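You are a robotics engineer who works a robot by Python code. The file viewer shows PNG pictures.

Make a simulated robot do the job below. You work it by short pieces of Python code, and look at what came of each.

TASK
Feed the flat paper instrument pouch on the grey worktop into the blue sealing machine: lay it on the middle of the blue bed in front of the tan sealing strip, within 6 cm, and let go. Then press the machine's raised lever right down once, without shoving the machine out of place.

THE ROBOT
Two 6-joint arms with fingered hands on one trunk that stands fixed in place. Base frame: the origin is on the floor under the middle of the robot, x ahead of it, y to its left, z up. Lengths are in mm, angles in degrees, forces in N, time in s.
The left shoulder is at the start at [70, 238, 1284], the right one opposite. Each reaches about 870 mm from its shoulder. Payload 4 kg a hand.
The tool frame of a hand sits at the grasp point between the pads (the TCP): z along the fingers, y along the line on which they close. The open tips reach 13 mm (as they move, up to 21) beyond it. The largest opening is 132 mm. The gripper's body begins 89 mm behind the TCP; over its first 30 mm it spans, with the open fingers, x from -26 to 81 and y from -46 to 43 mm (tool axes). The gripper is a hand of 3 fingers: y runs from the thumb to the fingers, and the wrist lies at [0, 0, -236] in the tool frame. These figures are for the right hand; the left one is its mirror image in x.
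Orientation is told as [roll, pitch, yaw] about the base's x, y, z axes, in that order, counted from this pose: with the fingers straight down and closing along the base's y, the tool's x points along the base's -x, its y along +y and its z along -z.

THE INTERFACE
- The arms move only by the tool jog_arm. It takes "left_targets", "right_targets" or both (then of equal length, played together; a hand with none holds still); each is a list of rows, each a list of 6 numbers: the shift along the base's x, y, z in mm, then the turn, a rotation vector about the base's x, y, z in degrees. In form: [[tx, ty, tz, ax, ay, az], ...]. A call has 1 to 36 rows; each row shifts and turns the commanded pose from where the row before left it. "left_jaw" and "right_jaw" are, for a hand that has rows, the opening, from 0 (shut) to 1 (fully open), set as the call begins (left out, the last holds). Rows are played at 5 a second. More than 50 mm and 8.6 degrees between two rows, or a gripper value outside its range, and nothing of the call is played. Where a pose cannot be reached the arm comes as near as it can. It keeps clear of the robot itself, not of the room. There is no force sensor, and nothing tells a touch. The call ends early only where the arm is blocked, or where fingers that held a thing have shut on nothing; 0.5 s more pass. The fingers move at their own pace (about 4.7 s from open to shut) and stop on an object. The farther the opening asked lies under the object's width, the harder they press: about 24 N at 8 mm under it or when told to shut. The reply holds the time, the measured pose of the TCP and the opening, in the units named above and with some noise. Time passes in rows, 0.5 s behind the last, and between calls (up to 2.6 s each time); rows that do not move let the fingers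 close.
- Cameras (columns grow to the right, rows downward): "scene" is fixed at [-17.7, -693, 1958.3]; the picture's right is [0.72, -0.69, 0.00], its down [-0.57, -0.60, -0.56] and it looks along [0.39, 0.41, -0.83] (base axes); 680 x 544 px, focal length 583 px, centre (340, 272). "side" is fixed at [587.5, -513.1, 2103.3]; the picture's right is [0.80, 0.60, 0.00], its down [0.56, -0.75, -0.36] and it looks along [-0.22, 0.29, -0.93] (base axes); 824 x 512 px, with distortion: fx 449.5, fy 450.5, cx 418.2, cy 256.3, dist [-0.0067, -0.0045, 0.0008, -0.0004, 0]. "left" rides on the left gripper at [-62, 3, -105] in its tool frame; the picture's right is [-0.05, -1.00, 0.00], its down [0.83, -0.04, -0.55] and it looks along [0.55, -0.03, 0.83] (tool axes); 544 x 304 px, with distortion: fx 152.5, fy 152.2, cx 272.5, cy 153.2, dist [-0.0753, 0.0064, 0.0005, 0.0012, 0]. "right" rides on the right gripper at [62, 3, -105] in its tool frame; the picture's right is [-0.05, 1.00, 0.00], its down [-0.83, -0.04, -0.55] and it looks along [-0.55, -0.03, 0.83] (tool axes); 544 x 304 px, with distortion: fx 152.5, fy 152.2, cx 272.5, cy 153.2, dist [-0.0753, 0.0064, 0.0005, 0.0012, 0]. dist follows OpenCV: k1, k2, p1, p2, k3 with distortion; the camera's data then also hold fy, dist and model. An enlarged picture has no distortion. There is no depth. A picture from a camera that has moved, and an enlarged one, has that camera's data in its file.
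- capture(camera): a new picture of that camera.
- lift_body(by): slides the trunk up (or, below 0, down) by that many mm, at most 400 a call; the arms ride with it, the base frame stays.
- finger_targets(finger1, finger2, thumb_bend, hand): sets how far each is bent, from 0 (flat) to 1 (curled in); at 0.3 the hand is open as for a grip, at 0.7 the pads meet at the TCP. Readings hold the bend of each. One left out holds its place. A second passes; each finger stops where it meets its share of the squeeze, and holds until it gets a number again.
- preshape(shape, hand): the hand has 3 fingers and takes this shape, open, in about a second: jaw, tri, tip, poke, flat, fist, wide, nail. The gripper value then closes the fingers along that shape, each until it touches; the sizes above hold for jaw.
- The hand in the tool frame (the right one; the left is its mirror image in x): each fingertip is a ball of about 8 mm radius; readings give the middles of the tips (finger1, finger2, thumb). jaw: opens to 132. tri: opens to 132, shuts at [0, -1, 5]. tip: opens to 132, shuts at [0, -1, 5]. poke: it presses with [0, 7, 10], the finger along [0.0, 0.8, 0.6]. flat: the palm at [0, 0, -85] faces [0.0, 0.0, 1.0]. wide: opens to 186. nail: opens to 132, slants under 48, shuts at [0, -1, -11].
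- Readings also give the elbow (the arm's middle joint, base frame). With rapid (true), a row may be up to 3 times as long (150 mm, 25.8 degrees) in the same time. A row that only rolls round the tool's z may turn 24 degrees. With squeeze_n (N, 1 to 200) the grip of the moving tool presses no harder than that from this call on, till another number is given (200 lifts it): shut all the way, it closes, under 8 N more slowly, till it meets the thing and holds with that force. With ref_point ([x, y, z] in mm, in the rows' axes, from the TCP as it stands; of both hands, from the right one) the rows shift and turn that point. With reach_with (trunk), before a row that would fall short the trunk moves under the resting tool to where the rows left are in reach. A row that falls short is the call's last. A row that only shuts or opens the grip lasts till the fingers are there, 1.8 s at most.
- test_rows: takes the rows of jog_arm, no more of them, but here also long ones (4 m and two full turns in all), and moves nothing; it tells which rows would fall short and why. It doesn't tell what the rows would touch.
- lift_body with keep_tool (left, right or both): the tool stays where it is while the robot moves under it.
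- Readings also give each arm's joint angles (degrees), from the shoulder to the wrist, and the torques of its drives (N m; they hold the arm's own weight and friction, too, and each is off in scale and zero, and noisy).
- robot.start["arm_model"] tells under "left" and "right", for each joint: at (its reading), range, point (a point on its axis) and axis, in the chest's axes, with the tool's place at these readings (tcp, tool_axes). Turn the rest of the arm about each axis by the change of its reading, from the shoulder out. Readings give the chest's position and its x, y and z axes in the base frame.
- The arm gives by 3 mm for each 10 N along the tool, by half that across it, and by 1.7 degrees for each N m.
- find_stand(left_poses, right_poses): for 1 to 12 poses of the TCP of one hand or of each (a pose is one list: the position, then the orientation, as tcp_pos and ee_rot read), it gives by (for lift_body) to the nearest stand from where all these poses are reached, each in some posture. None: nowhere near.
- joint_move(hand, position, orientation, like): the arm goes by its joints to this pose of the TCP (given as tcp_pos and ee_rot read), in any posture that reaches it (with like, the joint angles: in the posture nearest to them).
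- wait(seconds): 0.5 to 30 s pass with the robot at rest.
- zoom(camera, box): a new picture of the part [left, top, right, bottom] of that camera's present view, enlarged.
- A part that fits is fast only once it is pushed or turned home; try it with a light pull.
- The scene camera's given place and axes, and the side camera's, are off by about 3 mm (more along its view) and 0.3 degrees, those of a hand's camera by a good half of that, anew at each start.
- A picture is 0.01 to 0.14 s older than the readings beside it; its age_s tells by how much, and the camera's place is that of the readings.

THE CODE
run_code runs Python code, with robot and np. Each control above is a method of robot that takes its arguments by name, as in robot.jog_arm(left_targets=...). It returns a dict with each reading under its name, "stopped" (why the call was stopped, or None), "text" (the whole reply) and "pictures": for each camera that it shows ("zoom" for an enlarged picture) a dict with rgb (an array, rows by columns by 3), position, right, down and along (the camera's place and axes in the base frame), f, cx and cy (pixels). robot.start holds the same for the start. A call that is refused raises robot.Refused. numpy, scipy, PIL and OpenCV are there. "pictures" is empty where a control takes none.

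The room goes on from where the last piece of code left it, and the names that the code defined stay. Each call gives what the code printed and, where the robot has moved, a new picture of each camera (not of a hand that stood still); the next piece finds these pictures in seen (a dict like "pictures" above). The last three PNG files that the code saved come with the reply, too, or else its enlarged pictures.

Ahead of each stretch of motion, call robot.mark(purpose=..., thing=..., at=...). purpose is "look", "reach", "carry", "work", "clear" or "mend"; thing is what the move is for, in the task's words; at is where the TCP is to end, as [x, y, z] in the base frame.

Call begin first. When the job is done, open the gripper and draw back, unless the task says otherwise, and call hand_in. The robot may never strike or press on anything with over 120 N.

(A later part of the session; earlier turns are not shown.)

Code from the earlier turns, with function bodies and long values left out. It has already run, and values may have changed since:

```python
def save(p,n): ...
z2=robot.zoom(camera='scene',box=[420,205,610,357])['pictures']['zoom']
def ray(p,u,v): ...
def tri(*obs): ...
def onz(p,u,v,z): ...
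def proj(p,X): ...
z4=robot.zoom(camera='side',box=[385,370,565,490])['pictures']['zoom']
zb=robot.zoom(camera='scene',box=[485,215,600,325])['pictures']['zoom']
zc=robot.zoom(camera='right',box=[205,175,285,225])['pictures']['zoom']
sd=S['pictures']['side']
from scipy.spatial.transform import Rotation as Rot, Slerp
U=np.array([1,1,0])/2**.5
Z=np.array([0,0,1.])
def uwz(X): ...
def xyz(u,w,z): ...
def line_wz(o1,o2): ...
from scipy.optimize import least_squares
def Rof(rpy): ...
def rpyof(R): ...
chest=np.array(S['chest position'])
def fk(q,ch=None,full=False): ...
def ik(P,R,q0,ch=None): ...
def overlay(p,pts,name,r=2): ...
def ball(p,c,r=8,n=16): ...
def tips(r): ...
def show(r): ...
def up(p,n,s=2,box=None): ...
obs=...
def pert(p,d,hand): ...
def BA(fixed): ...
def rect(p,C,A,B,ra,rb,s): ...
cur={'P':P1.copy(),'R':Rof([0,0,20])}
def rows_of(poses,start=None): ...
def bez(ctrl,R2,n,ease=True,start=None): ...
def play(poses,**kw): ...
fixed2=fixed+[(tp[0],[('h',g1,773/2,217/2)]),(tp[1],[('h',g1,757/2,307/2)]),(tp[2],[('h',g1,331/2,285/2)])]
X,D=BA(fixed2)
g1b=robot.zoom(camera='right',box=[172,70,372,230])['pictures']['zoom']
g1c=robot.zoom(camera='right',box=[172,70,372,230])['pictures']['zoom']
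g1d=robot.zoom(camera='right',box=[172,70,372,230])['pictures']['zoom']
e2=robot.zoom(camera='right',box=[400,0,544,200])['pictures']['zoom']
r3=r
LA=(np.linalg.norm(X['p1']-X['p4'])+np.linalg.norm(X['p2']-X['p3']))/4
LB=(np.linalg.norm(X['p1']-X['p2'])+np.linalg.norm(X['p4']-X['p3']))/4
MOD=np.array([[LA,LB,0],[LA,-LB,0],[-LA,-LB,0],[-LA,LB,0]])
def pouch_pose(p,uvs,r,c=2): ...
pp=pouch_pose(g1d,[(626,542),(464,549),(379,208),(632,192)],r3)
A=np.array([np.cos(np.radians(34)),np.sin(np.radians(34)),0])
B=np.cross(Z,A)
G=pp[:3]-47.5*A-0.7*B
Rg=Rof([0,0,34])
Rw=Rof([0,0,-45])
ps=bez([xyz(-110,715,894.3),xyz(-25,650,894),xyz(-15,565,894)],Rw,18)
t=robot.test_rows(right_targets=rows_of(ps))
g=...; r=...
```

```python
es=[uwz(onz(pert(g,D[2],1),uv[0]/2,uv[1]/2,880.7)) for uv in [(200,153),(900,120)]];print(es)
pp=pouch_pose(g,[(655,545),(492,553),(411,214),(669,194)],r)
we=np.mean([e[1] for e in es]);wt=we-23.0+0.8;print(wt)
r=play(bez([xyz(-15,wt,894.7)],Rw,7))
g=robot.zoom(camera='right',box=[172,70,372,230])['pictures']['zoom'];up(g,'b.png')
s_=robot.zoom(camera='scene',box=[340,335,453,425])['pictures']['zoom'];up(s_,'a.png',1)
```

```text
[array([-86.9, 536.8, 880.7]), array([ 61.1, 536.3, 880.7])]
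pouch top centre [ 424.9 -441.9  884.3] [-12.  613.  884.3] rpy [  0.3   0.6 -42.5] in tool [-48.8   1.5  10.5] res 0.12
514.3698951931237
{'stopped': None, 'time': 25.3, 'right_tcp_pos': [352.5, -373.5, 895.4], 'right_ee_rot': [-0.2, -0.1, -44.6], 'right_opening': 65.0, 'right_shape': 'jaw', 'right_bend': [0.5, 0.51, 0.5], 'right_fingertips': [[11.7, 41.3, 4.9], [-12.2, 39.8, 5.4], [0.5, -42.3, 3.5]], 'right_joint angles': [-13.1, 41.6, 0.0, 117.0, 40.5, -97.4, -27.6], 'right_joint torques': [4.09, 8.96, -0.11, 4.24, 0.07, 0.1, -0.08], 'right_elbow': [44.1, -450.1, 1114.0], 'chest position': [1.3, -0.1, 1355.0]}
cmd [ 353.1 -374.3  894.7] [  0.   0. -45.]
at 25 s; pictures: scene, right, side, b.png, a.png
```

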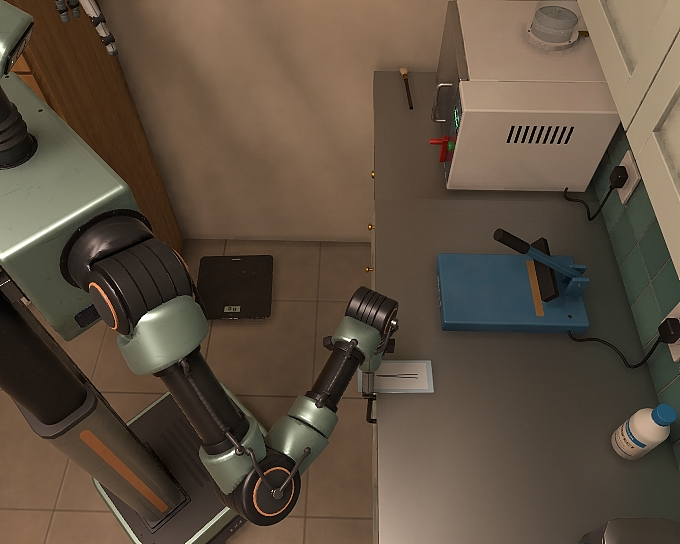

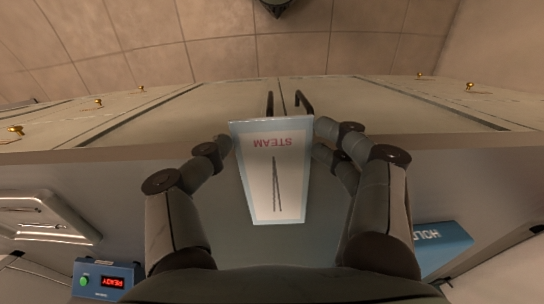

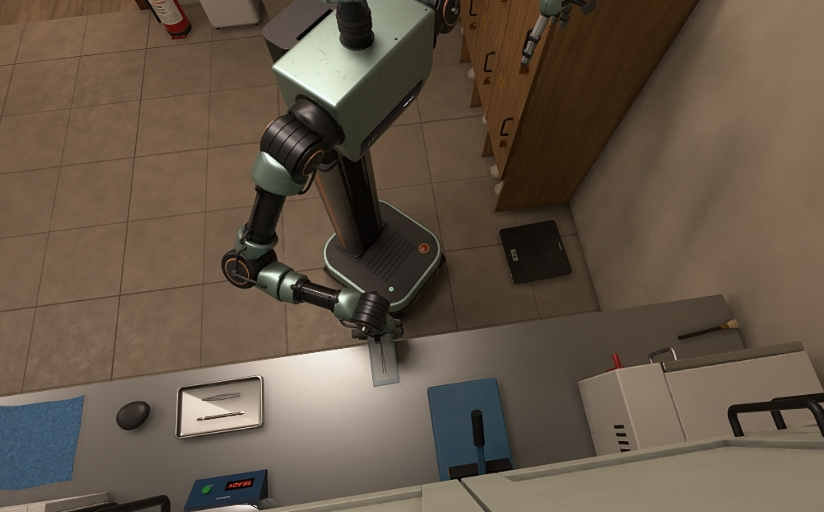

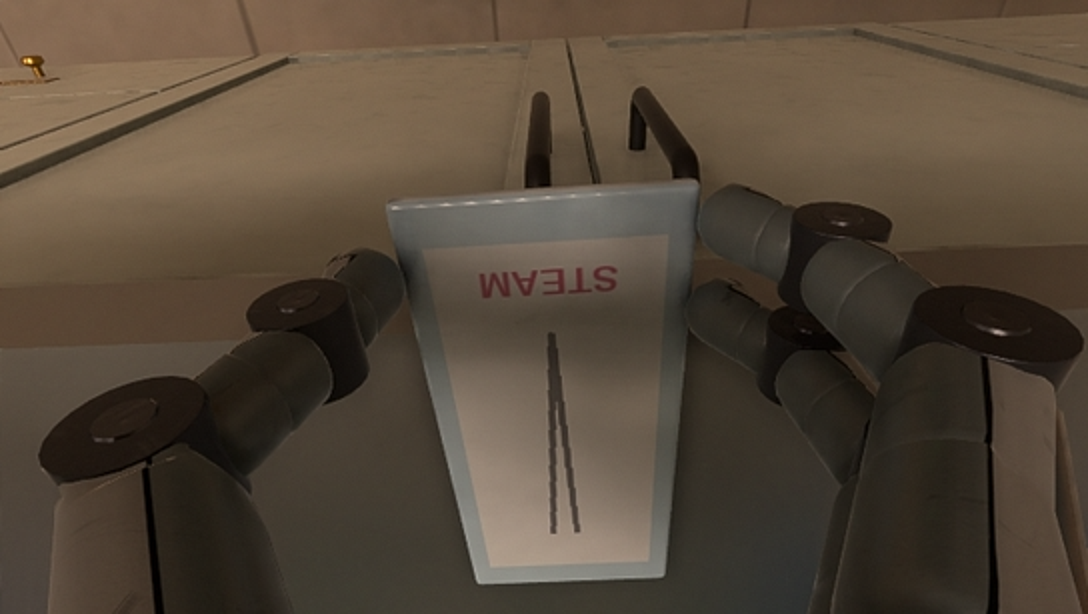

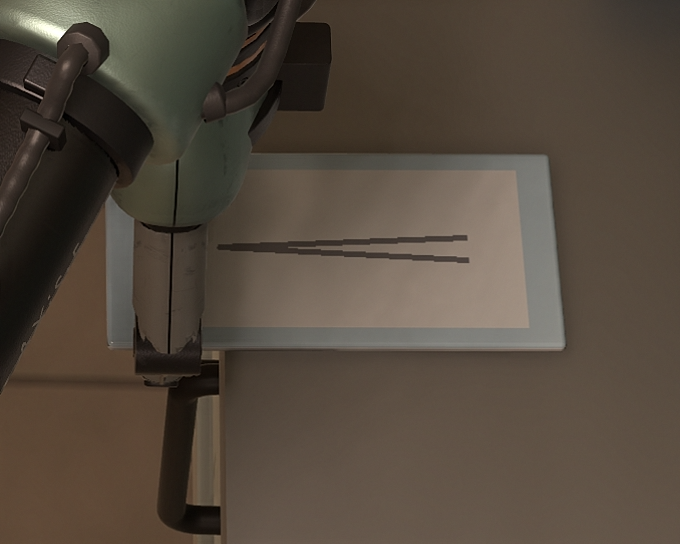

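```python
es=[uwz(onz(pert(g,D[2],1),uv[0]/2,uv[1]/2,880.7)) for uv in [(100,346),(405,333)]];print(es)
pp=pouch_pose(g,[(650,559),(491,565),(424,249),(669,235)],r)
up_=uwz(pp[:3]-57*np.array([np.cos(np.radians(pp[5])),np.sin(np.radians(pp[5])),0]))[0]+0.3;print(up_)
wg=wt+1.5
robot.mark(purpose='reach',thing='paper instrument pouch',at=xyz(up_,wg,887).tolist())
r=play([(xyz(up_,wt,894.7),Rw),(xyz(up_,wt+.5,893),Rw),(xyz(up_,wg,889.5),Rw),(xyz(up_,wg,886.7),Rw)],right_jaw=75/132,squeeze_n=12)
g=robot.zoom(camera='right',box=[172,70,372,230])['pictures']['zoom'];up(g,'b.png')
```

```text
[array([-135.2,  536.3,  880.7]), array([-53.2, 535.6, 880.7])]
pouch top centre [ 395.4 -414.4  883.3] [-13.5 572.6 883.3] rpy [  0.4   0.6 -43.5] in tool [-59.2   1.   12.2] res 0.38
-14.69066968593113
{'stopped': None, 'time': 26.7, 'right_tcp_pos': [354.2, -375.6, 885.3], 'right_ee_rot': [-0.2, -0.1, -44.6], 'right_opening': 73.8, 'right_shape': 'jaw', 'right_bend': [0.47, 0.47, 0.47], 'right_fingertips': [[12.3, 44.7, 5.4], [-12.0, 46.9, 5.5], [-0.3, -46.1, 3.7]], 'right_joint angles': [-12.9, 40.2, 0.0, 115.4, 39.2, -96.8, -29.1], 'right_joint torques': [4.3, 9.05, -0.04, 4.97, -0.03, 0.12, 0.01], 'right_elbow': [44.5, -444.7, 1109.0], 'chest position': [1.4, -0.1, 1355.0]}
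cmd [ 354.4 -375.2  886.7] [  0.   0. -45.]
at 27 s; pictures: scene, right, side, b.png
```

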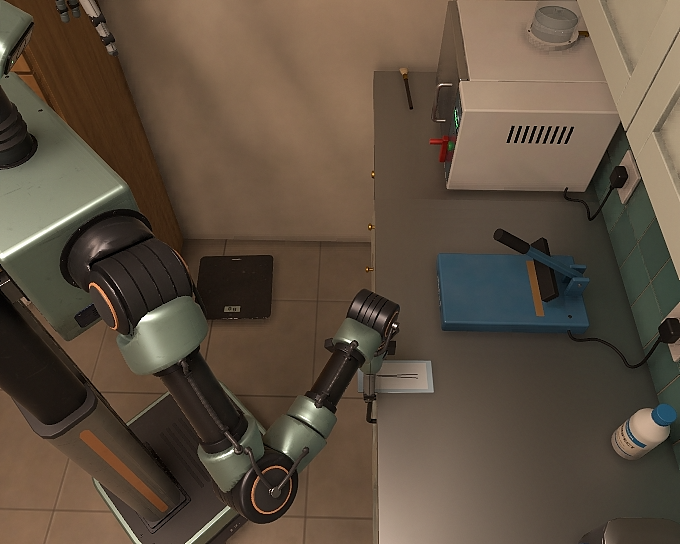

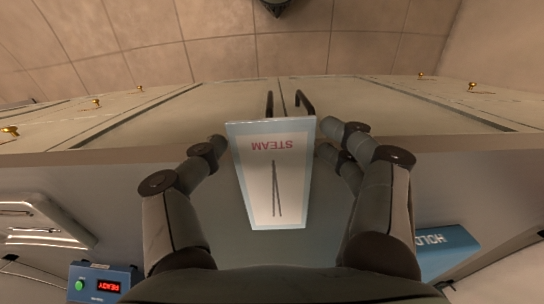

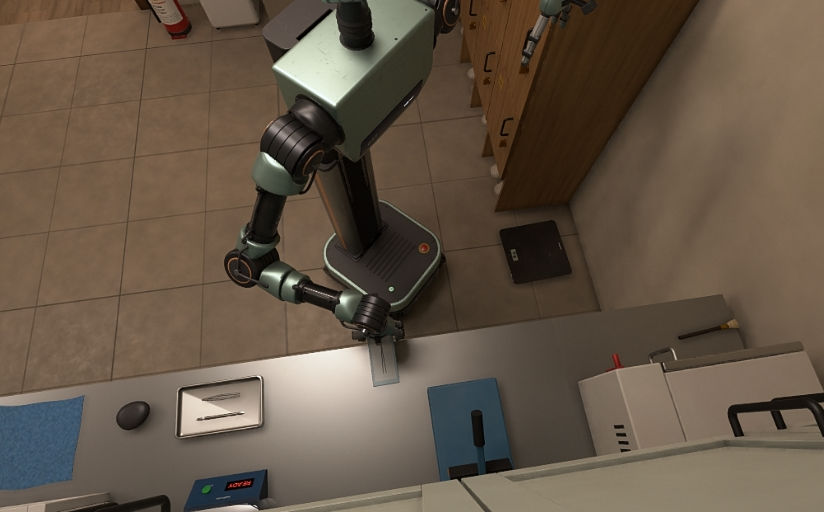

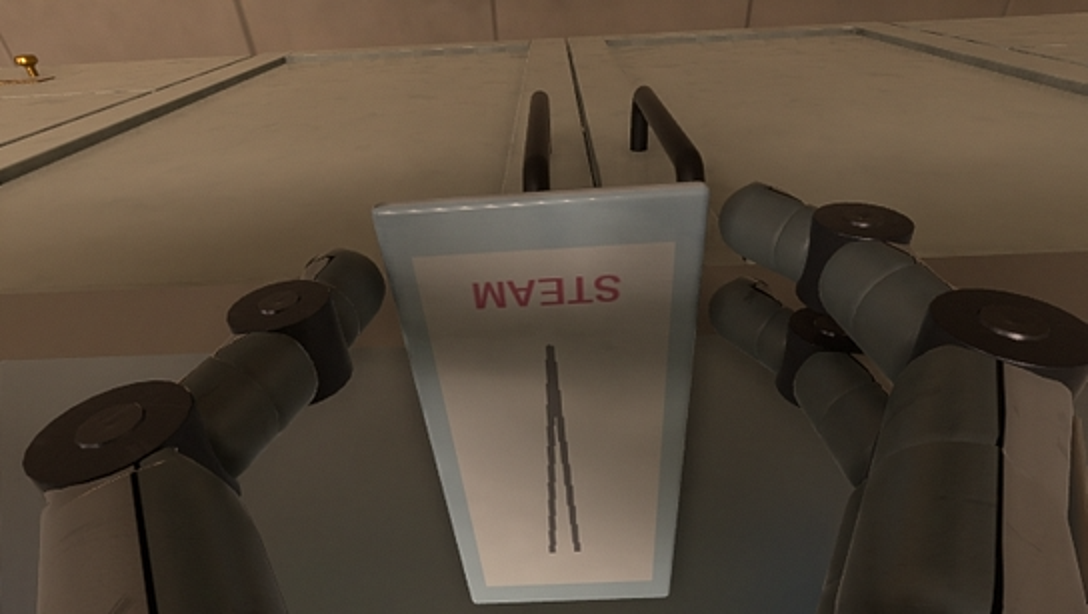

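```python
pp=pouch_pose(g,[(653,580),(486,586),(411,257),(676,241)],r)
r=play([(cur['P'],Rw)],right_jaw=0.4,squeeze_n=12)
g=robot.zoom(camera='right',box=[172,75,372,240])['pictures']['zoom'];up(g,'b.png')
```

```text
pouch top centre [ 394.9 -413.9  884.9] [-13.5 571.9 884.9] rpy [  0.3   0.6 -43.6] in tool [-55.8   1.3   0.5] res 0.33
{'stopped': None, 'time': 27.6, 'right_tcp_pos': [354.1, -375.7, 885.5], 'right_ee_rot': [-0.2, -0.1, -44.6], 'right_opening': 64.8, 'right_shape': 'jaw', 'right_bend': [0.5, 0.5, 0.5], 'right_fingertips': [[12.1, 41.3, 4.6], [-12.0, 40.8, 4.8], [-0.8, -40.4, 3.7]], 'right_joint angles': [-12.9, 40.3, 0.0, 115.5, 39.2, -96.9, -29.0], 'right_joint torques': [4.63, 8.81, 0.02, 4.79, 0.01, 0.02, -0.03], 'right_elbow': [44.5, -444.7, 1109.0], 'chest position': [1.4, -0.2, 1355.0]}
cmd [ 354.4 -375.2  886.7] [  0.   0. -45.]
at 28 s; pictures: scene, right, side, b.png
```

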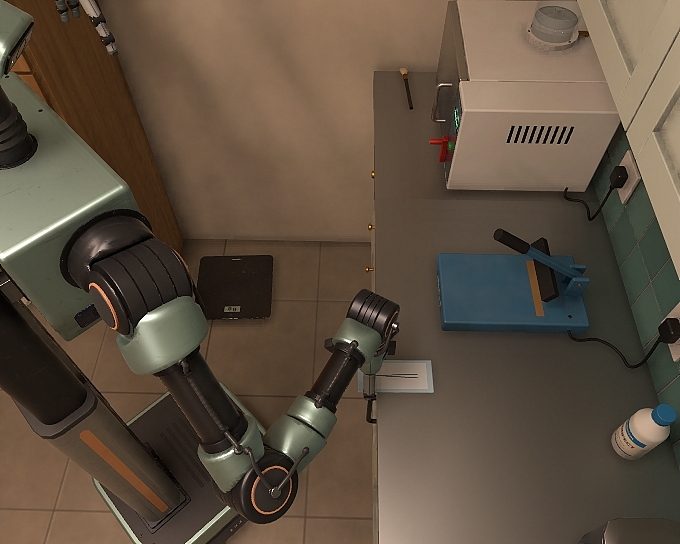

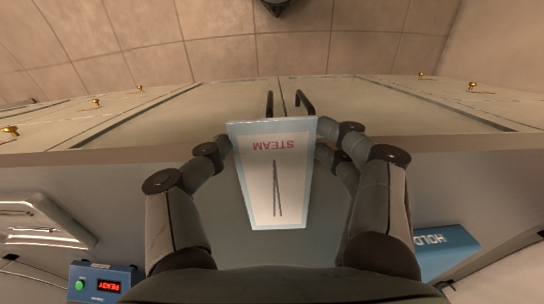

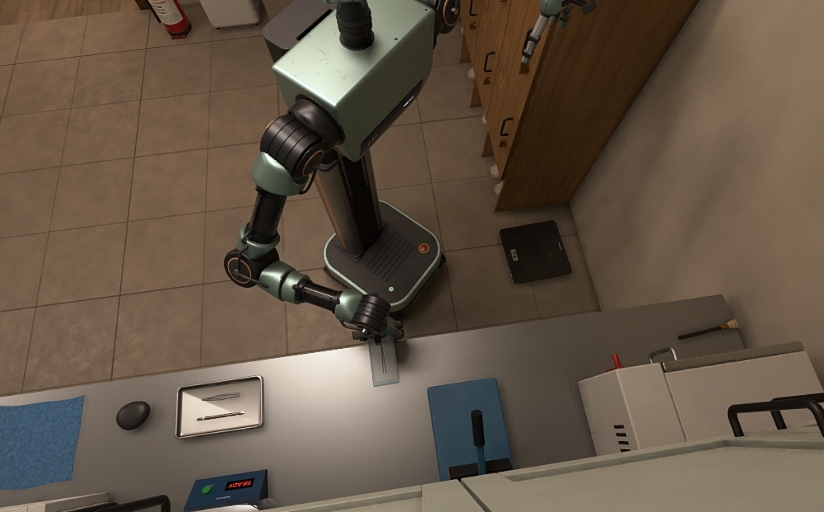

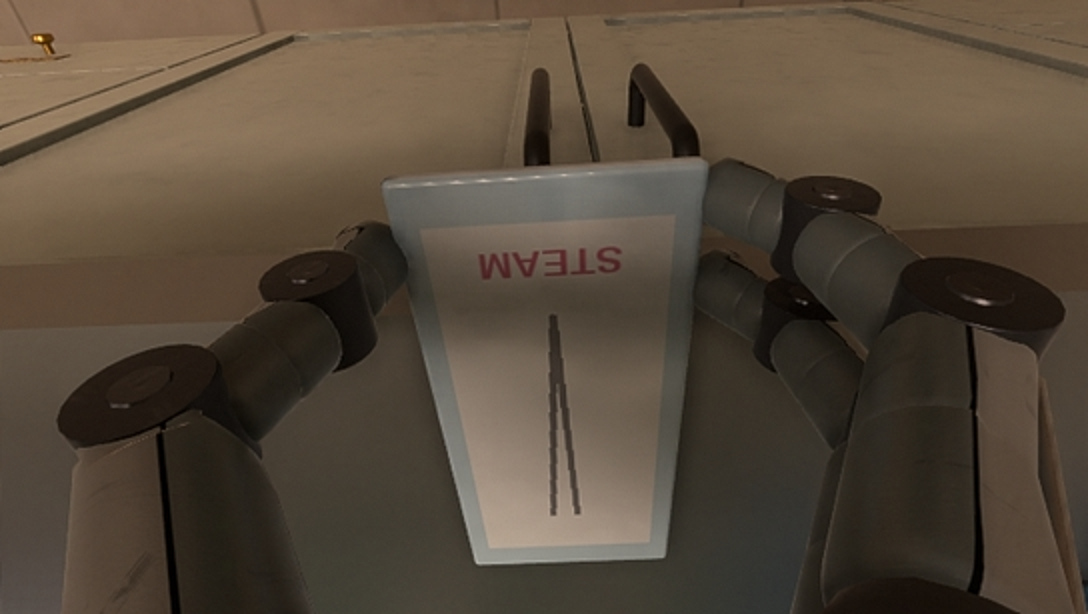

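```python
robot.mark(purpose='carry',thing='paper instrument pouch',at=xyz(181,712,932).tolist())
r=play(bez([xyz(up_,wg-1,906),xyz(up_,wg+4,915),xyz(5,550,920)],Rw,7))
g=robot.zoom(camera='right',box=[172,75,372,240])['pictures']['zoom'];up(g,'b.png')
s_=robot.zoom(camera='scene',box=[350,220,610,425])['pictures']['zoom'];up(s_,'a.png',1)
```

```text
{'stopped': None, 'time': 29.5, 'right_tcp_pos': [393.6, -384.2, 921.0], 'right_ee_rot': [-0.2, -0.1, -44.6], 'right_opening': 64.5, 'right_shape': 'jaw', 'right_bend': [0.5, 0.5, 0.5], 'right_fingertips': [[12.1, 41.3, 4.6], [-12.0, 40.8, 4.8], [-0.8, -40.4, 3.7]], 'right_joint angles': [-3.5, 39.6, 0.0, 112.2, 40.7, -103.6, -31.0], 'right_joint torques': [5.72, 8.57, 0.03, 5.01, -0.01, 0.06, 0.02], 'right_elbow': [87.3, -443.0, 1104.7], 'chest position': [1.8, -0.1, 1355.0]}
cmd [ 392.4 -385.4  920. ] [  0.   0. -45.]
at 29 s; pictures: scene, right, side, b.png, a.png
```

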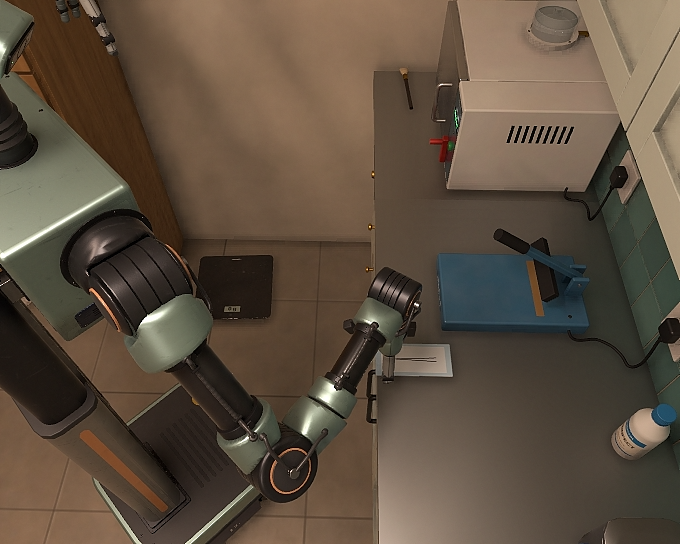

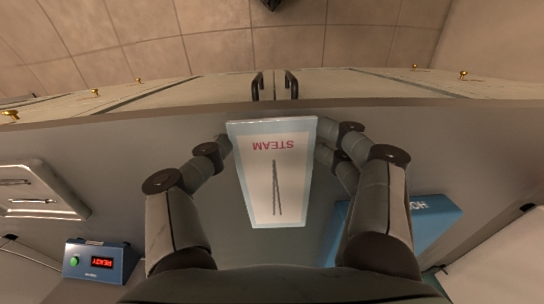

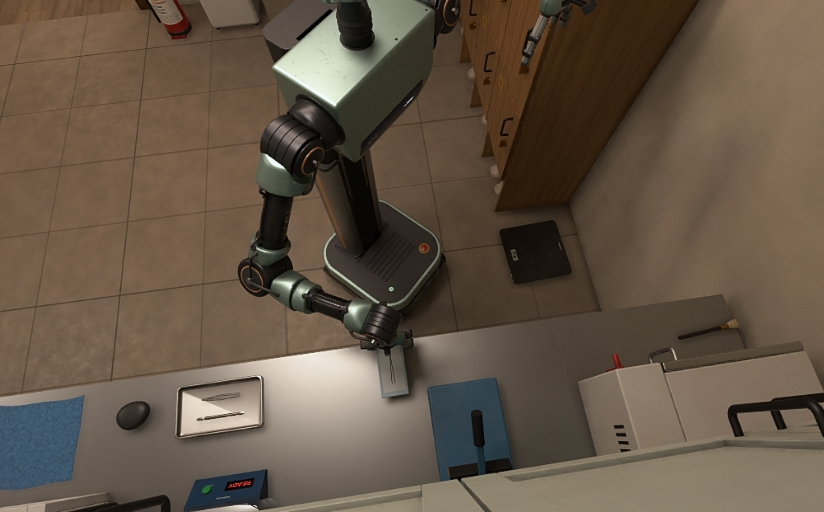

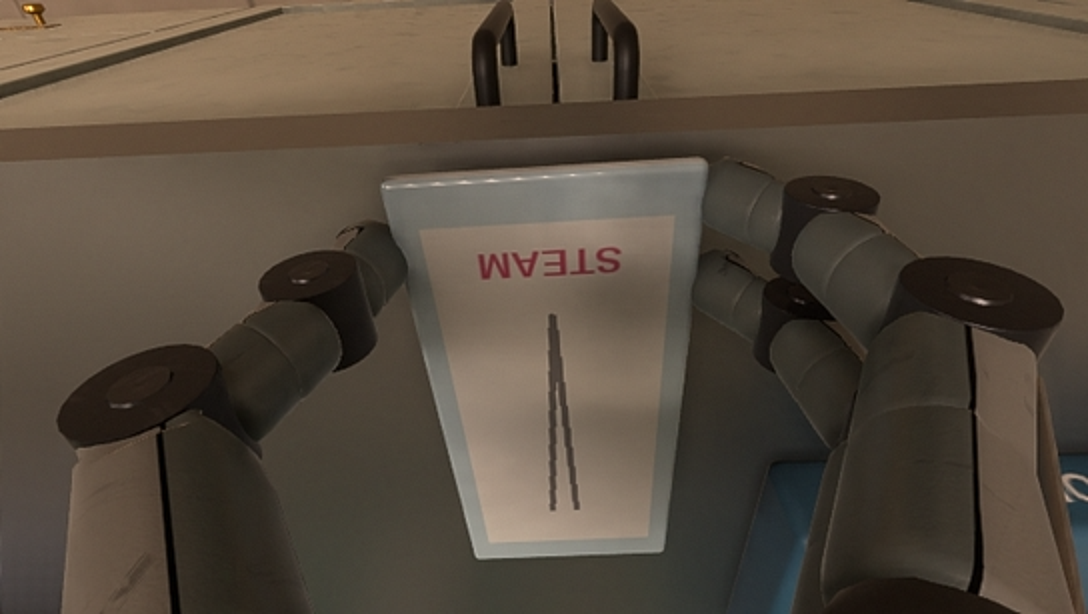

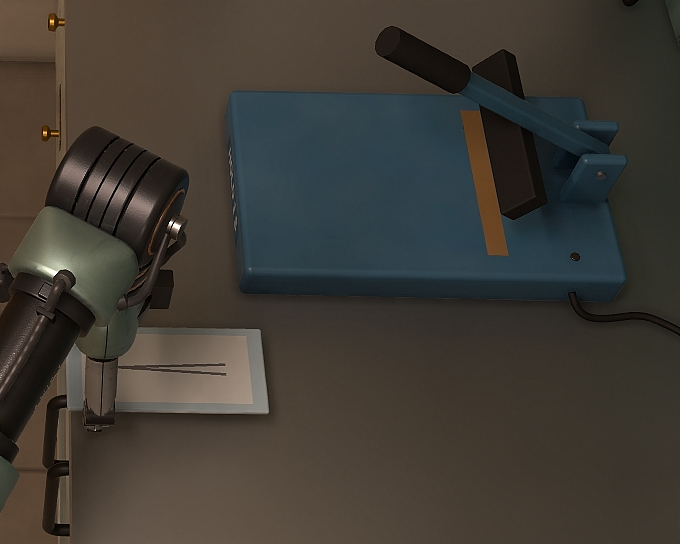

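```python
pp=pouch_pose(g,[(649,536),(490,542),(420,229),(675,215)],r)
qs_=pert(z2,D[0],1);print('bed',[uwz(onz(qs_,*uv,916.5)) for uv in [(82,421),(65,173)]],[uwz(onz(pert(z4,D[1],1),*uv,912)) for uv in [(214,73),(501,31)]])
Rp=Rof([0,-5,-46.3])
ps=bez([xyz(25,570,962),xyz(170,620,955),xyz(180,690,953),xyz(180,710,935)],Rp,14)
q=np.array(r['right_joint angles'])
for P,R in ps:
    q,e=ik(P,R,q,chest+[0,0,71]);print(uwz(P),uwz(P+R@[-131,35,8]),q[5].round(1),round(e,1))
t=robot.test_rows(right_targets=rows_of(ps));print(t['text'])
ok=all(uwz(P+R@[-131,35,8])[0]<80 or (P+R@[-131,35,8])[2]>926 for P,R in ps)
if 'fall short' not in t['text'] and ok:
    r=play(ps)
    g=robot.zoom(camera='right',box=[152,65,392,255])['pictures']['zoom'];up(g,'b.png')
    s_=robot.zoom(camera='scene',box=[410,170,610,350])['pictures']['zoom'];up(s_,'a.png',1)
```

```text
pouch top centre [ 434.4 -423.   917.4] [  8.  606.2 917.4] rpy [  0.    1.3 -43.9] in tool [-56.3   1.    3.7] res 0.16
bed [array([ 91.5, 667.2, 916.5]), array([267.4, 669.5, 916.5])] [array([ 95.8, 668.6, 912. ]), array([272.1, 668.9, 912. ])]
[  8.6 553.  925.5] [ 43.5 684.  917.8] -104.3 0.0
[ 16.8 558.2 932.4] [ 51.5 689.3 925.4] -106.3 0.0
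[ 31.  566.1 939.4] [ 65.5 697.3 933.2] -109.0 0.0
[ 51.2 577.1 945.4] [ 85.5 708.4 940. ] -111.7 0.0
[ 75.8 591.1 949.7] [109.8 722.5 945.3] -113.2 0.0
[101.9 607.8 952.2] [135.7 739.3 948.8] -113.1 0.0
[126.6 626.2 952.8] [160.1 757.9 950.5] -111.6 0.0
[147.1 645.2 952. ] [180.4 776.9 950.8] -109.0 0.0
[162.3 663.3 950. ] [195.2 795.1 949.9] -106.0 0.0
[171.9 679.2 947.3] [204.6 811.  948.1] -103.0 0.0
[177.1 691.9 944. ] [209.5 823.8 945.7] -100.3 0.0
[179.3 701.1 940.5] [211.5 833.  943. ] -98.2 0.0
[179.9 706.9 937.4] [212.  838.8 940.4] -96.7 0.0
[180. 710. 935.] [212.  842.  938.4] -95.8 0.0
every row is in reach
right fingertips at the last pose, as now bent (base frame): [[651.0, -338.0, 929.0], [668.0, -355.0, 931.0], [600.0, -403.0, 931.0]]
{'stopped': None, 'time': 32.7, 'right_tcp_pos': [629.0, -373.1, 935.3], 'right_ee_rot': [0.0, -4.9, -46.2], 'right_opening': 64.4, 'right_shape': 'jaw', 'right_bend': [0.5, 0.5, 0.5], 'right_fingertips': [[12.1, 41.3, 4.6], [-12.0, 40.8, 4.8], [-0.8, -40.4, 3.7]], 'right_joint angles': [42.1, 13.7, 0.0, 57.7, 7.2, -96.6, -51.6], 'right_joint torques': [14.06, 3.56, -0.02, 5.48, -0.02, 0.15, -0.05], 'right_elbow': [300.5, -315.2, 1143.1], 'chest position': [2.9, 2.3, 1354.5]}
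cmd [ 629.3 -374.8  935. ] [  0.   -5.  -46.3]
at 33 s; pictures: scene, right, side, b.png, a.png
```

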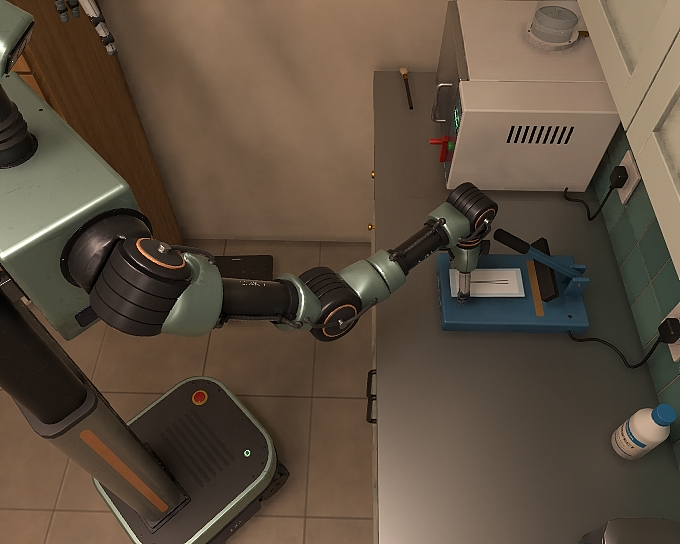

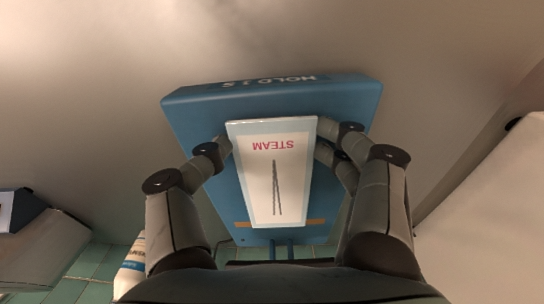

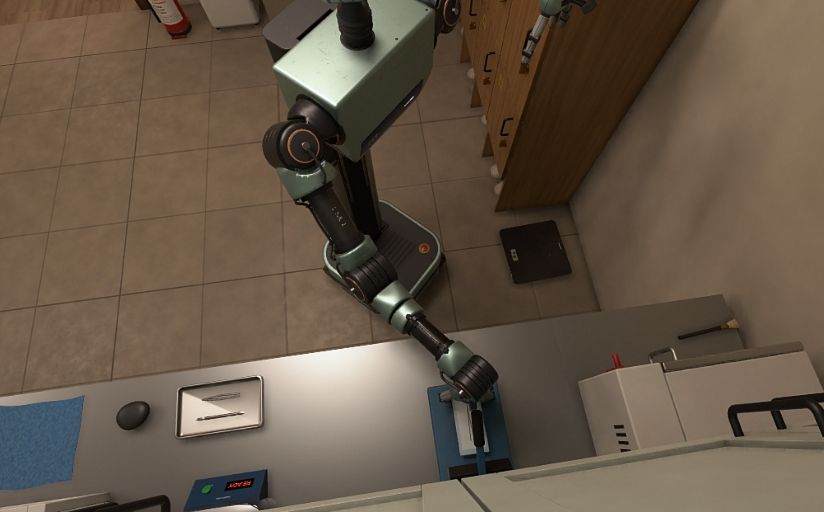

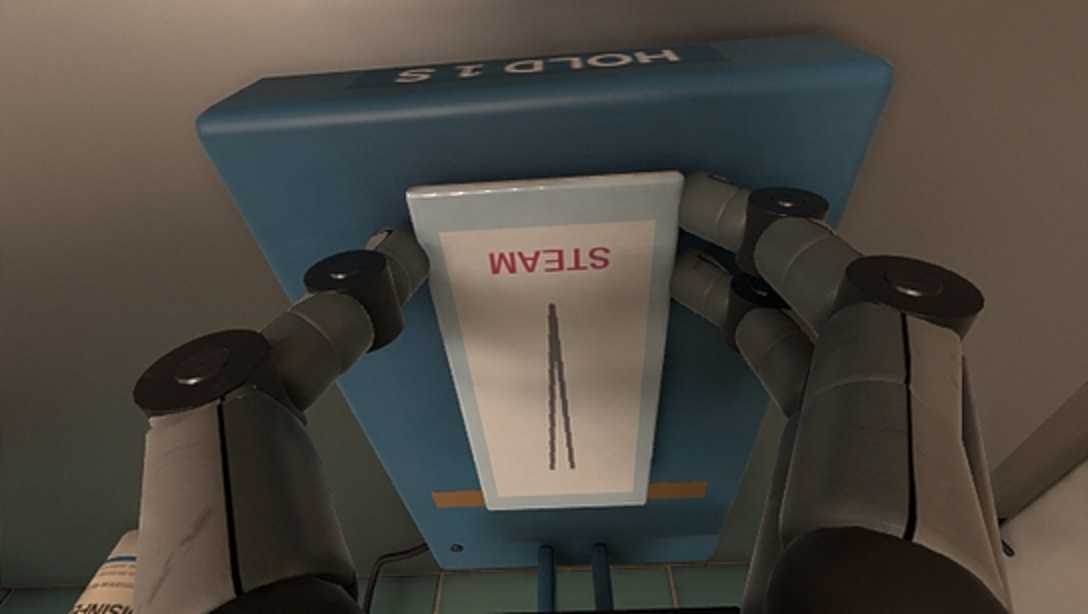

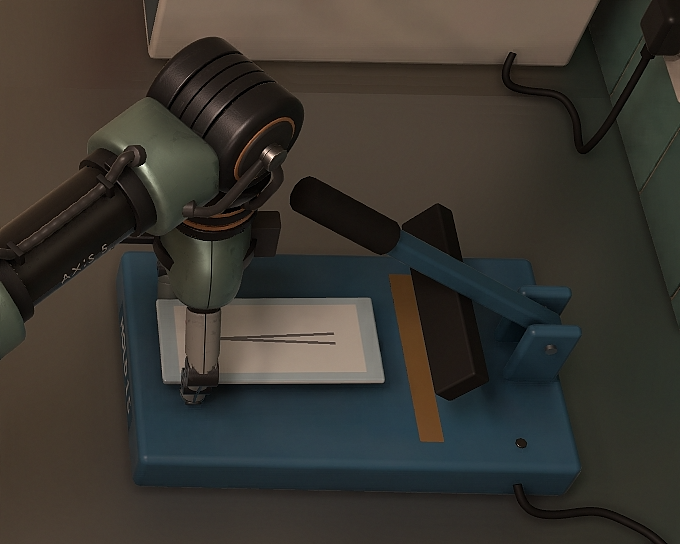

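```python
r=play(bez([xyz(180,711,930.5)],Rp,2))
robot.mark(purpose='clear',thing='paper instrument pouch',at=xyz(180,711,930.5).tolist())
r=play([(cur['P'],Rp)],right_jaw=0.64)
g=robot.zoom(camera='right',box=[152,65,392,255])['pictures']['zoom'];up(g,'b.png')
s_=robot.zoom(camera='scene',box=[410,170,610,350])['pictures']['zoom'];up(s_,'a.png',1)
```

```text
{'stopped': None, 'time': 33.3, 'right_tcp_pos': [628.8, -373.9, 935.0], 'right_ee_rot': [0.6, -4.8, -46.1], 'right_opening': 64.5, 'right_shape': 'jaw', 'right_bend': [0.51, 0.5, 0.5], 'right_fingertips': [[11.9, 40.0, 4.4], [-12.0, 40.8, 4.8], [-0.8, -40.4, 3.7]], 'right_joint angles': [42.4, 13.9, 0.0, 56.9, 7.8, -95.9, -51.9], 'right_joint torques': [12.55, 4.78, -0.05, 3.39, -0.41, 0.41, -0.03], 'right_elbow': [299.2, -317.1, 1144.4], 'chest position': [0.3, 1.3, 1354.4]}
cmd [ 630.  -375.5  930.5] [  0.   -5.  -46.3]
{'stopped': None, 'time': 35.0, 'right_tcp_pos': [630.9, -376.3, 934.5], 'right_ee_rot': [0.6, -4.9, -46.2], 'right_opening': 86.7, 'right_shape': 'jaw', 'right_bend': [0.42, 0.44, 0.44], 'right_fingertips': [[12.4, 54.4, 4.9], [-12.0, 49.7, 4.9], [0.2, -50.7, 4.3]], 'right_joint angles': [42.3, 14.0, 0.0, 57.0, 7.9, -95.8, -51.8], 'right_joint torques': [11.89, 2.1, 0.11, 3.99, 0.2, 0.24, -0.04], 'right_elbow': [300.2, -315.6, 1145.5], 'chest position': [0.7, 0.2, 1354.5]}
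cmd [ 630.  -375.5  930.5] [  0.   -5.  -46.3]
at 35 s; pictures: scene, right, side, b.png, a.png
```

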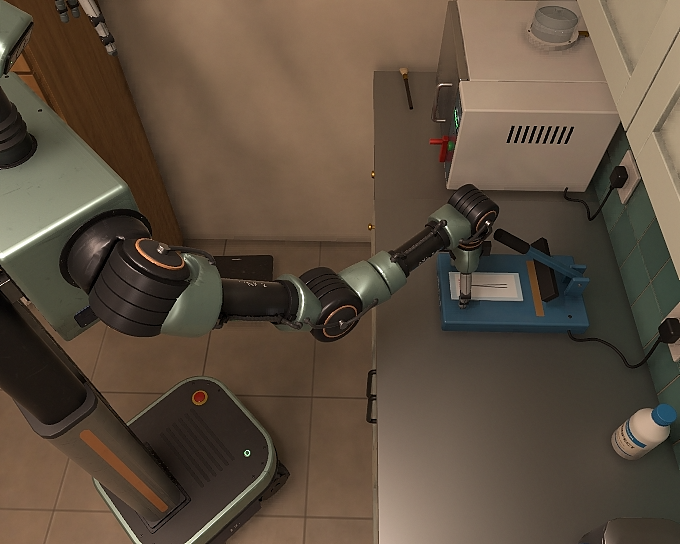

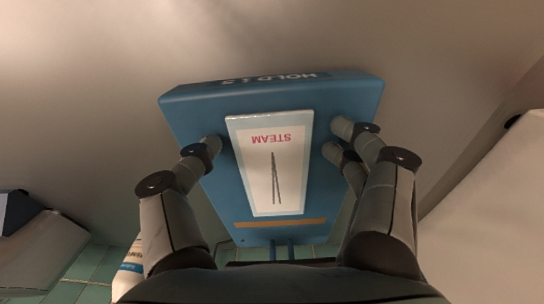

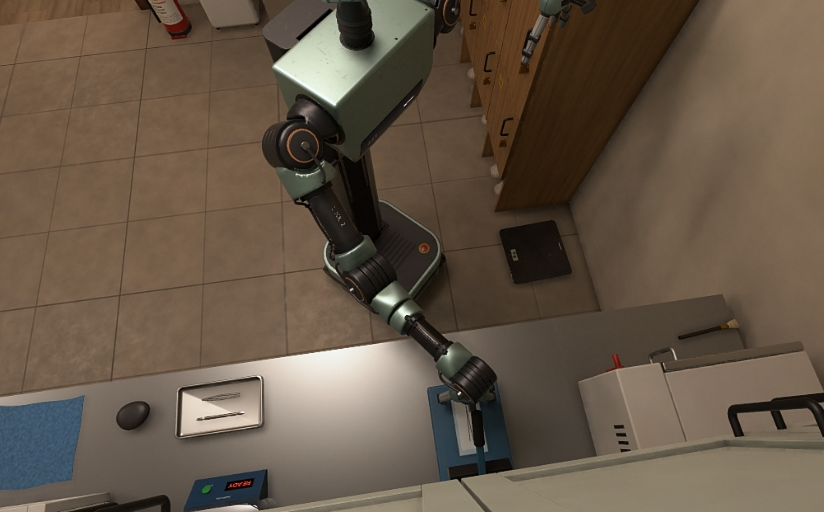

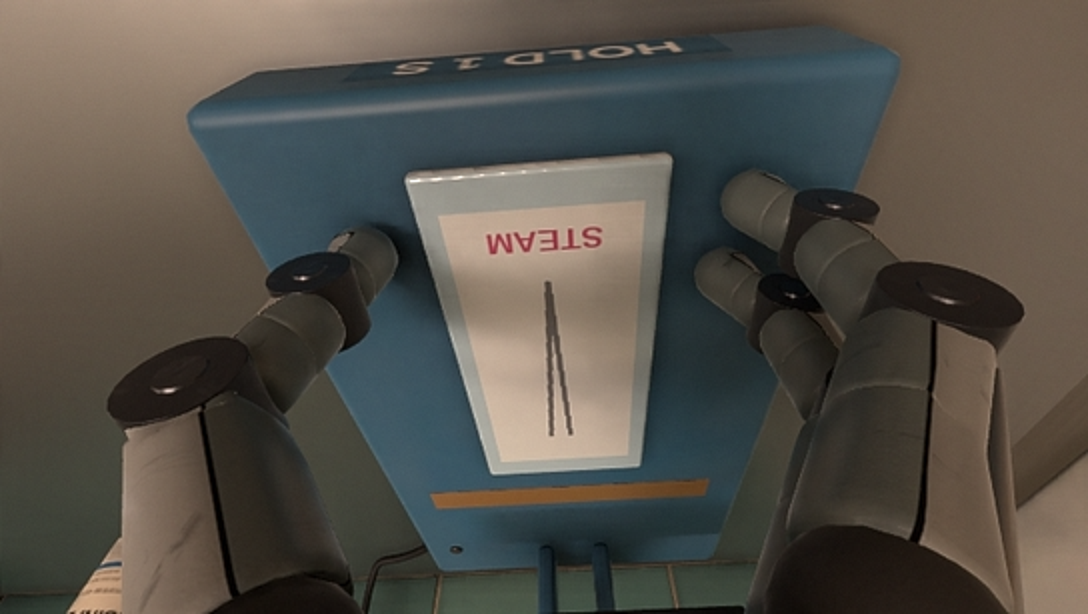

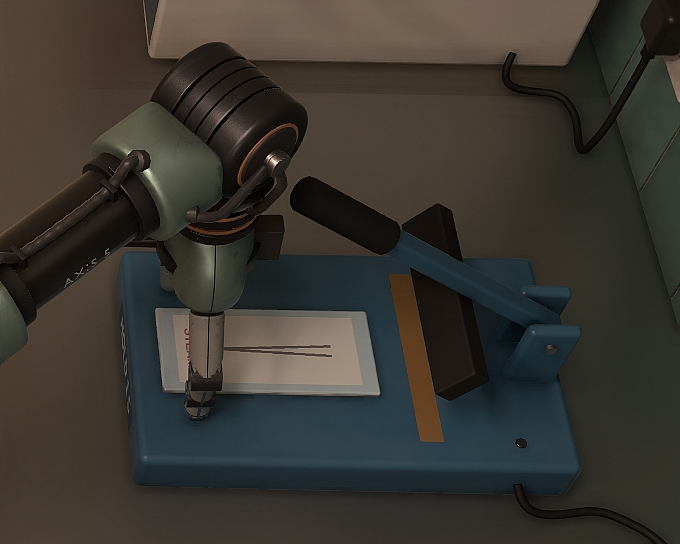

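```python
r5=r;g5=g;s5=s_
obs['s1'].append(('h',g5,430/2,493/2));obs['s2'].append(('h',g5,436/2,509/2));obs['s3'].append(('h',g5,710/2,479/2));obs['lamp'].append(('h',g5,456/2,550/2))
obs['bar_fb']=[('sc',zb,335,421),('h',zc,177,95)]
obs['bar_ft']=[('sc',zb,400,387),('h',zc,152,141)]
obs['grip0']=[('sc',zb,259,167),('sd',z4,430,315),('h',zc,284,216)]
X,D=BA(fixed2)
pp=pouch_pose(g5,[(628,455),(500,462),(438,215),(645,201)],r5)
print('pouch from scene',np.mean([uwz(onz(pert(s5,D[0],1),*uv,X['s1'][2]+4)) for uv in [(155,308),(366,311),(381,394),(163,392)]],0))
q=pert(zb,D[0],1);pv=uwz(X['piv']);en=uwz(X['end']);th0=np.arctan2(en[2]-pv[2],pv[1]-en[1]);print('angle',np.degrees(th0),'len',np.hypot(*(en-pv)[1:]))
for uv in [(335,421),(359,434),(424,403),(400,387)]:
    o,d=ray(q,*uv);P=uwz(o+d*(uwz(X['bar_fb'])[0]-o@U)/(d@U));v=np.array([pv[1]-P[1],P[2]-pv[2]])
    print(P,np.array([[np.cos(th0),np.sin(th0)],[-np.sin(th0),np.cos(th0)]])@v)
print('handle dia',47.5*((X['end']-z4['position'])@z4['along'])/z4['f'])
s6=robot.zoom(camera='side',box=[405,375,545,462])['pictures']['zoom']
```

```text
cost 112.17043761776911
[[-1.38, 3.22, -4.16, 0.4, -0.04, 0.25], [-3.3, 0.58, -0.91, 0.28, 0.13, 0.11], [-0.93, 1.79, -0.94, -0.0, 0.21, 0.11]]
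p1 [ 457.7 -573.3  887.4] [-81.8 729.  887.4] [0.4 0.5 1. ]
p2 [ 488.7 -620.6  887. ] [-93.2 784.4 887. ] [0.4 0.4 1. ]
p3 [ 382.4 -689.3  887.1] [-217.   757.8  887.1] [0.4 0.5 1.2]
p4 [ 352.  -642.1  887.7] [-205.2  702.9  887.7] [0.4 0.6 1.1]
s1 [ 687.7 -533.8  922.1] [108.9 863.7 922.1] [0.4 0.4 1. ]
s2 [ 698.5 -544.9  922.4] [108.6 879.2 922.4] [0.4 0.4 1. ]
s3 [ 787.7 -434.7  922. ] [249.6 864.4 922. ] [0.6 0.4 1. ]
lamp [ 735.8 -581.8  922.5] [108.9 931.7 922.5] [0.4 0.4 1. ]
piv [ 781.  -559.5  965.1] [156.6 947.9 965.1] [0.7 0.4 1. ]
end [ 659.9 -407.2 1102.1] [ 178.7  754.5 1102.1] [0.7 0.4 1.1]
bar_fb [ 680.1 -529.4  985.6] [106.6 855.2 985.6] [0.8 0.4 1.3]
bar_ft [ 694.2 -541.9 1009.2] [ 107.7  874.1 1009.2] [0.8 0.5 1.2]
grip0 [ 703.  -453.5 1059.1] [ 176.4  817.7 1059.1] [0.6 0.4 1.1]
pouch top centre [ 667.7 -415.4  927.6] [178.4 765.8 927.6] rpy [  0.3  -0.  -44.9] in tool [-52.9  -0.6  11.5] res 0.44
pouch from scene [177.9 766.4 926.1]
angle 35.317215776812176 len 236.98864865585884
[106.6 855.  986.8] [ 88.3 -36. ]
[106.6 867.2 977.4] [ 72.9 -36.6]
[ 106.6  885.8 1001.2] [71.5 -6.5]
[ 106.6  873.1 1012.5] [88.4 -4.7]
handle dia 23.55956093304644
at 35 s; pictures: 089_zoom.png
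```

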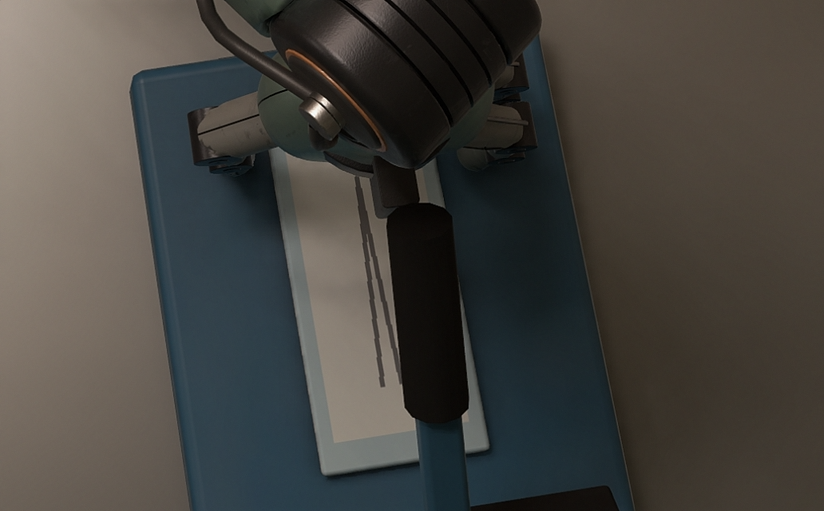

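```python
UL=179.5;PW,PZ=947.3,964.0
def lever_pose(th,rr=213,h=16.5,tilt=16):
    t=np.radians(th);R=Rof([-tilt,0,45])
    F=xyz(UL-0.8,PW-rr*np.cos(t)+h*np.sin(t),PZ+rr*np.sin(t)+h*np.cos(t))
    return F-R@[0,8,5],R
Pe,Re=lever_pose(35.2,h=36)
n=18
ps=bez([xyz(180,700,1000),xyz(180,610,1030),xyz(179,690,1175),xyz(179,760,1150),Pe],Re,n)
out=[]
for i,(P,_) in enumerate(ps):
    s=(i+1)/n;sy=min(1,s/0.85);yaw=91.3*(.4*sy+.6*(3*sy**2-2*sy**3));tilt=5+11*s+13*np.sin(np.pi*s)
    R=Rof([0,-tilt,-46.3+1.3*s])@Rot.from_euler('z',-(yaw-1.3*s),degrees=True).as_matrix();out.append((P,R))
ps=out;print(rpyof(ps[-1][1]))
def hand_spheres(op):
    y=op/2+8
    L=[((x,y,5),8) for x in(12,-12)]+[((0,-y,4),9)]+[((x,y+12,-14),11) for x in(12,-12)]+[((0,-y-12,-14),13)]+[((x,38+op*.3,-42),14) for x in(12,-12)]+[((0,-38-op*.3,-42),15)]
    L+=[((0,yy,zz),28) for yy in(-18,18) for zz in(-100,-120)]+[((0,0,zz),34) for zz in(-150,-165,-180)]+[((0,0,-236),62),((-38,0,-128),15),((-38,0,-106),15),((66,0,-110),20)]
    return L
E=xyz(UL,754.3,1101);V=xyz(UL,PW,PZ)
def clear(P,R,op):
    m=1e9
    for c,rad in hand_spheres(op):
        X_=P+R@c;t=np.clip((X_-V)@(E-V)/((E-V)@(E-V)),0,1);m=min(m,np.linalg.norm(X_-V-t*(E-V))-rad-12)
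    return m
q=np.array(r['right_joint angles']);print('now',clear(cur['P'],cur['R'],86))
for i,(P,R) in enumerate(ps):
    q,e=ik(P,R,q,chest+[0,0,71]);print(uwz(P),q,round(e,1),round(clear(P,R,max(0,86-5*i))))
print([round(np.linalg.norm(x[3:]),1) for x in rows_of(ps)])
t=robot.test_rows(right_targets=rows_of(ps+[lever_pose(a_) for a_ in range(35,-6,-5)]));print(t['text'])
```

```text
[-16.   0.  45.]
now 12.007494631759123
[180.  709.1 939. ] [ 40.1  13.1   0.   61.2   5.1 -95.9 -53.9] 0.0 12
[180.  705.2 950.6] [ 37.8  12.5   0.   67.2   3.1 -97.4 -57.4] 0.0 13
[180.  698.9 964.6] [ 35.6  11.7   0.   73.3   1.  -99.3 -62.2] 0.0 22
[180.  690.9 980.9] [  33.8   10.8    0.    79.2   -1.3 -101.5  -68.1] 0.0 32
[179.9 682.5 999.5] [  32.6    9.8    0.    84.6   -3.7 -104.   -75. ] 0.0 47
[ 179.9  675.7 1020.5] [  32.2    8.8    0.    89.1   -6.  -106.6  -82.9] 0.0 59
[ 179.8  672.6 1043.2] [  32.8    8.2    0.    92.3   -7.8 -109.2  -91.5] 0.0 50
[ 179.6  674.4 1066.6] [  34.6    8.1    0.    93.9   -9.  -111.5 -100.2] 0.0 38
[ 179.5  681.6 1089.2] [  37.2    8.6    0.    93.8   -9.2 -113.2 -108.9] 0.0 29
[ 179.3  693.8 1108.9] [  40.3    9.7    0.    92.    -8.6 -114.1 -117.1] 0.0 20
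[ 179.2  709.7 1124.3] [  43.6   11.1    0.    88.8   -7.5 -114.  -124.8] 0.0 16
[ 179.1  727.4 1134.2] [  46.9   12.4    0.    84.4   -6.2 -113.  -131.7] 0.0 18
[ 179.   745.3 1138.8] [  49.9   13.7    0.    79.2   -4.9 -111.3 -137.8] 0.0 18
[ 178.9  761.8 1138.7] [  52.7   14.7    0.    73.7   -3.7 -109.2 -143. ] 0.0 9
[ 178.8  775.8 1135.5] [  55.3   15.5    0.    68.1   -2.7 -107.1 -146.9] 0.0 8
[ 178.8  786.9 1131. ] [  57.7   16.1    0.    62.6   -1.8 -105.1 -148.2] 0.0 12
[ 178.7  795.  1126.6] [  60.1   16.5    0.    57.3   -1.1 -103.4 -148.7] 0.0 14
[ 178.7  800.3 1123.2] [  62.4   16.8    0.    52.5   -0.5 -102.1 -149.2] 0.0 16
[np.float64(4.2), np.float64(5.1), np.float64(5.9), np.float64(6.6), np.float64(7.2), np.float64(7.6), np.float64(7.8), np.float64(7.8), np.float64(7.7), np.float64(7.4), np.float64(7.0), np.float64(6.4), np.float64(5.6), np.float64(4.7), np.float64(3.7), np.float64(1.6), np.float64(1.6), np.float64(1.6)]
every row is in reach
right fingertips at the last pose, as now bent (base frame): [[605.0, -370.0, 949.0], [625.0, -355.0, 950.0], [685.0, -432.0, 979.0]]
at 35 s; pictures: scene, side
```

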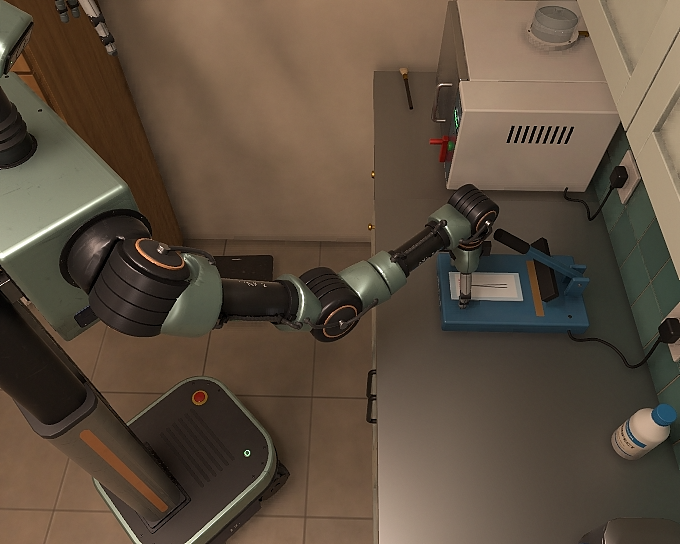

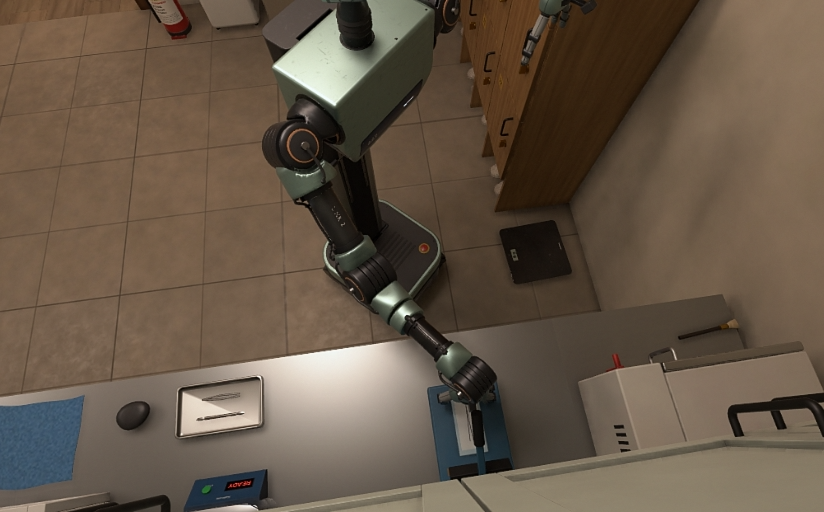

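```python
ps=bez([xyz(180,698,1025),xyz(180,605,1030),xyz(179,685,1180),xyz(179,755,1168),Pe],Re,n)
out=[]
for i,(P,_) in enumerate(ps):
    s=(i+1)/n;sy=min(1,s/0.85);yaw=91.3*(.4*sy+.6*(3*sy**2-2*sy**3));tilt=5+11*s+17*np.sin(np.pi*s)
    R=Rof([0,-tilt,-46.3+1.3*s])@Rot.from_euler('z',-(yaw-1.3*s),degrees=True).as_matrix();out.append((P+(3*Z if i==0 else 0),R))
ps=out
cl=[round(clear(P,R,max(0,86-5*i))) for i,(P,R) in enumerate(ps)];print(cl)
t=robot.test_rows(right_targets=rows_of(ps));print(t['text'])
if 'fall short' not in t['text'] and min(cl)>=9:
    robot.mark(purpose='reach',thing="sealing machine's raised lever",at=Pe.tolist())
    r=play(ps,right_jaw=0,squeeze_n=200);rfree=r
    g=robot.zoom(camera='right',box=[152,65,392,255])['pictures']['zoom'];up(g,'b.png')
    s_=robot.zoom(camera='scene',box=[440,180,610,340])['pictures']['zoom'];up(s_,'a.png',1)
    s7=robot.zoom(camera='side',box=[405,375,545,480])['pictures']['zoom'];up(s7,'c.png',1)
```

```text
[9, 14, 25, 38, 57, 61, 52, 43, 35, 28, 27, 29, 25, 17, 13, 14, 15, 16]
every row is in reach
right fingertips at the last pose, as now bent (base frame): [[648.0, -412.0, 1104.0], [668.0, -398.0, 1105.0], [728.0, -475.0, 1133.0]]
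{'stopped': None, 'time': 39.3, 'right_tcp_pos': [692.8, -438.6, 1121.8], 'right_ee_rot': [-16.1, 0.3, 45.0], 'right_opening': 0.1, 'right_shape': 'jaw', 'right_bend': [0.73, 0.73, 0.72], 'right_fingertips': [[12.2, 0.8, 4.1], [-12.3, 1.5, 4.2], [-0.5, -4.2, 2.3]], 'right_joint angles': [62.1, 16.8, 0.0, 53.6, -0.6, -102.9, -149.3], 'right_joint torques': [17.55, 3.42, -0.12, 6.29, -0.11, 0.27, 0.02], 'right_elbow': [354.4, -330.1, 1234.5], 'chest position': [3.4, -0.1, 1354.5]}
cmd [ 692.3 -439.5 1123.2] [-16.   0.  45.]
at 39 s; pictures: scene, right, side, b.png, a.png, c.png
```

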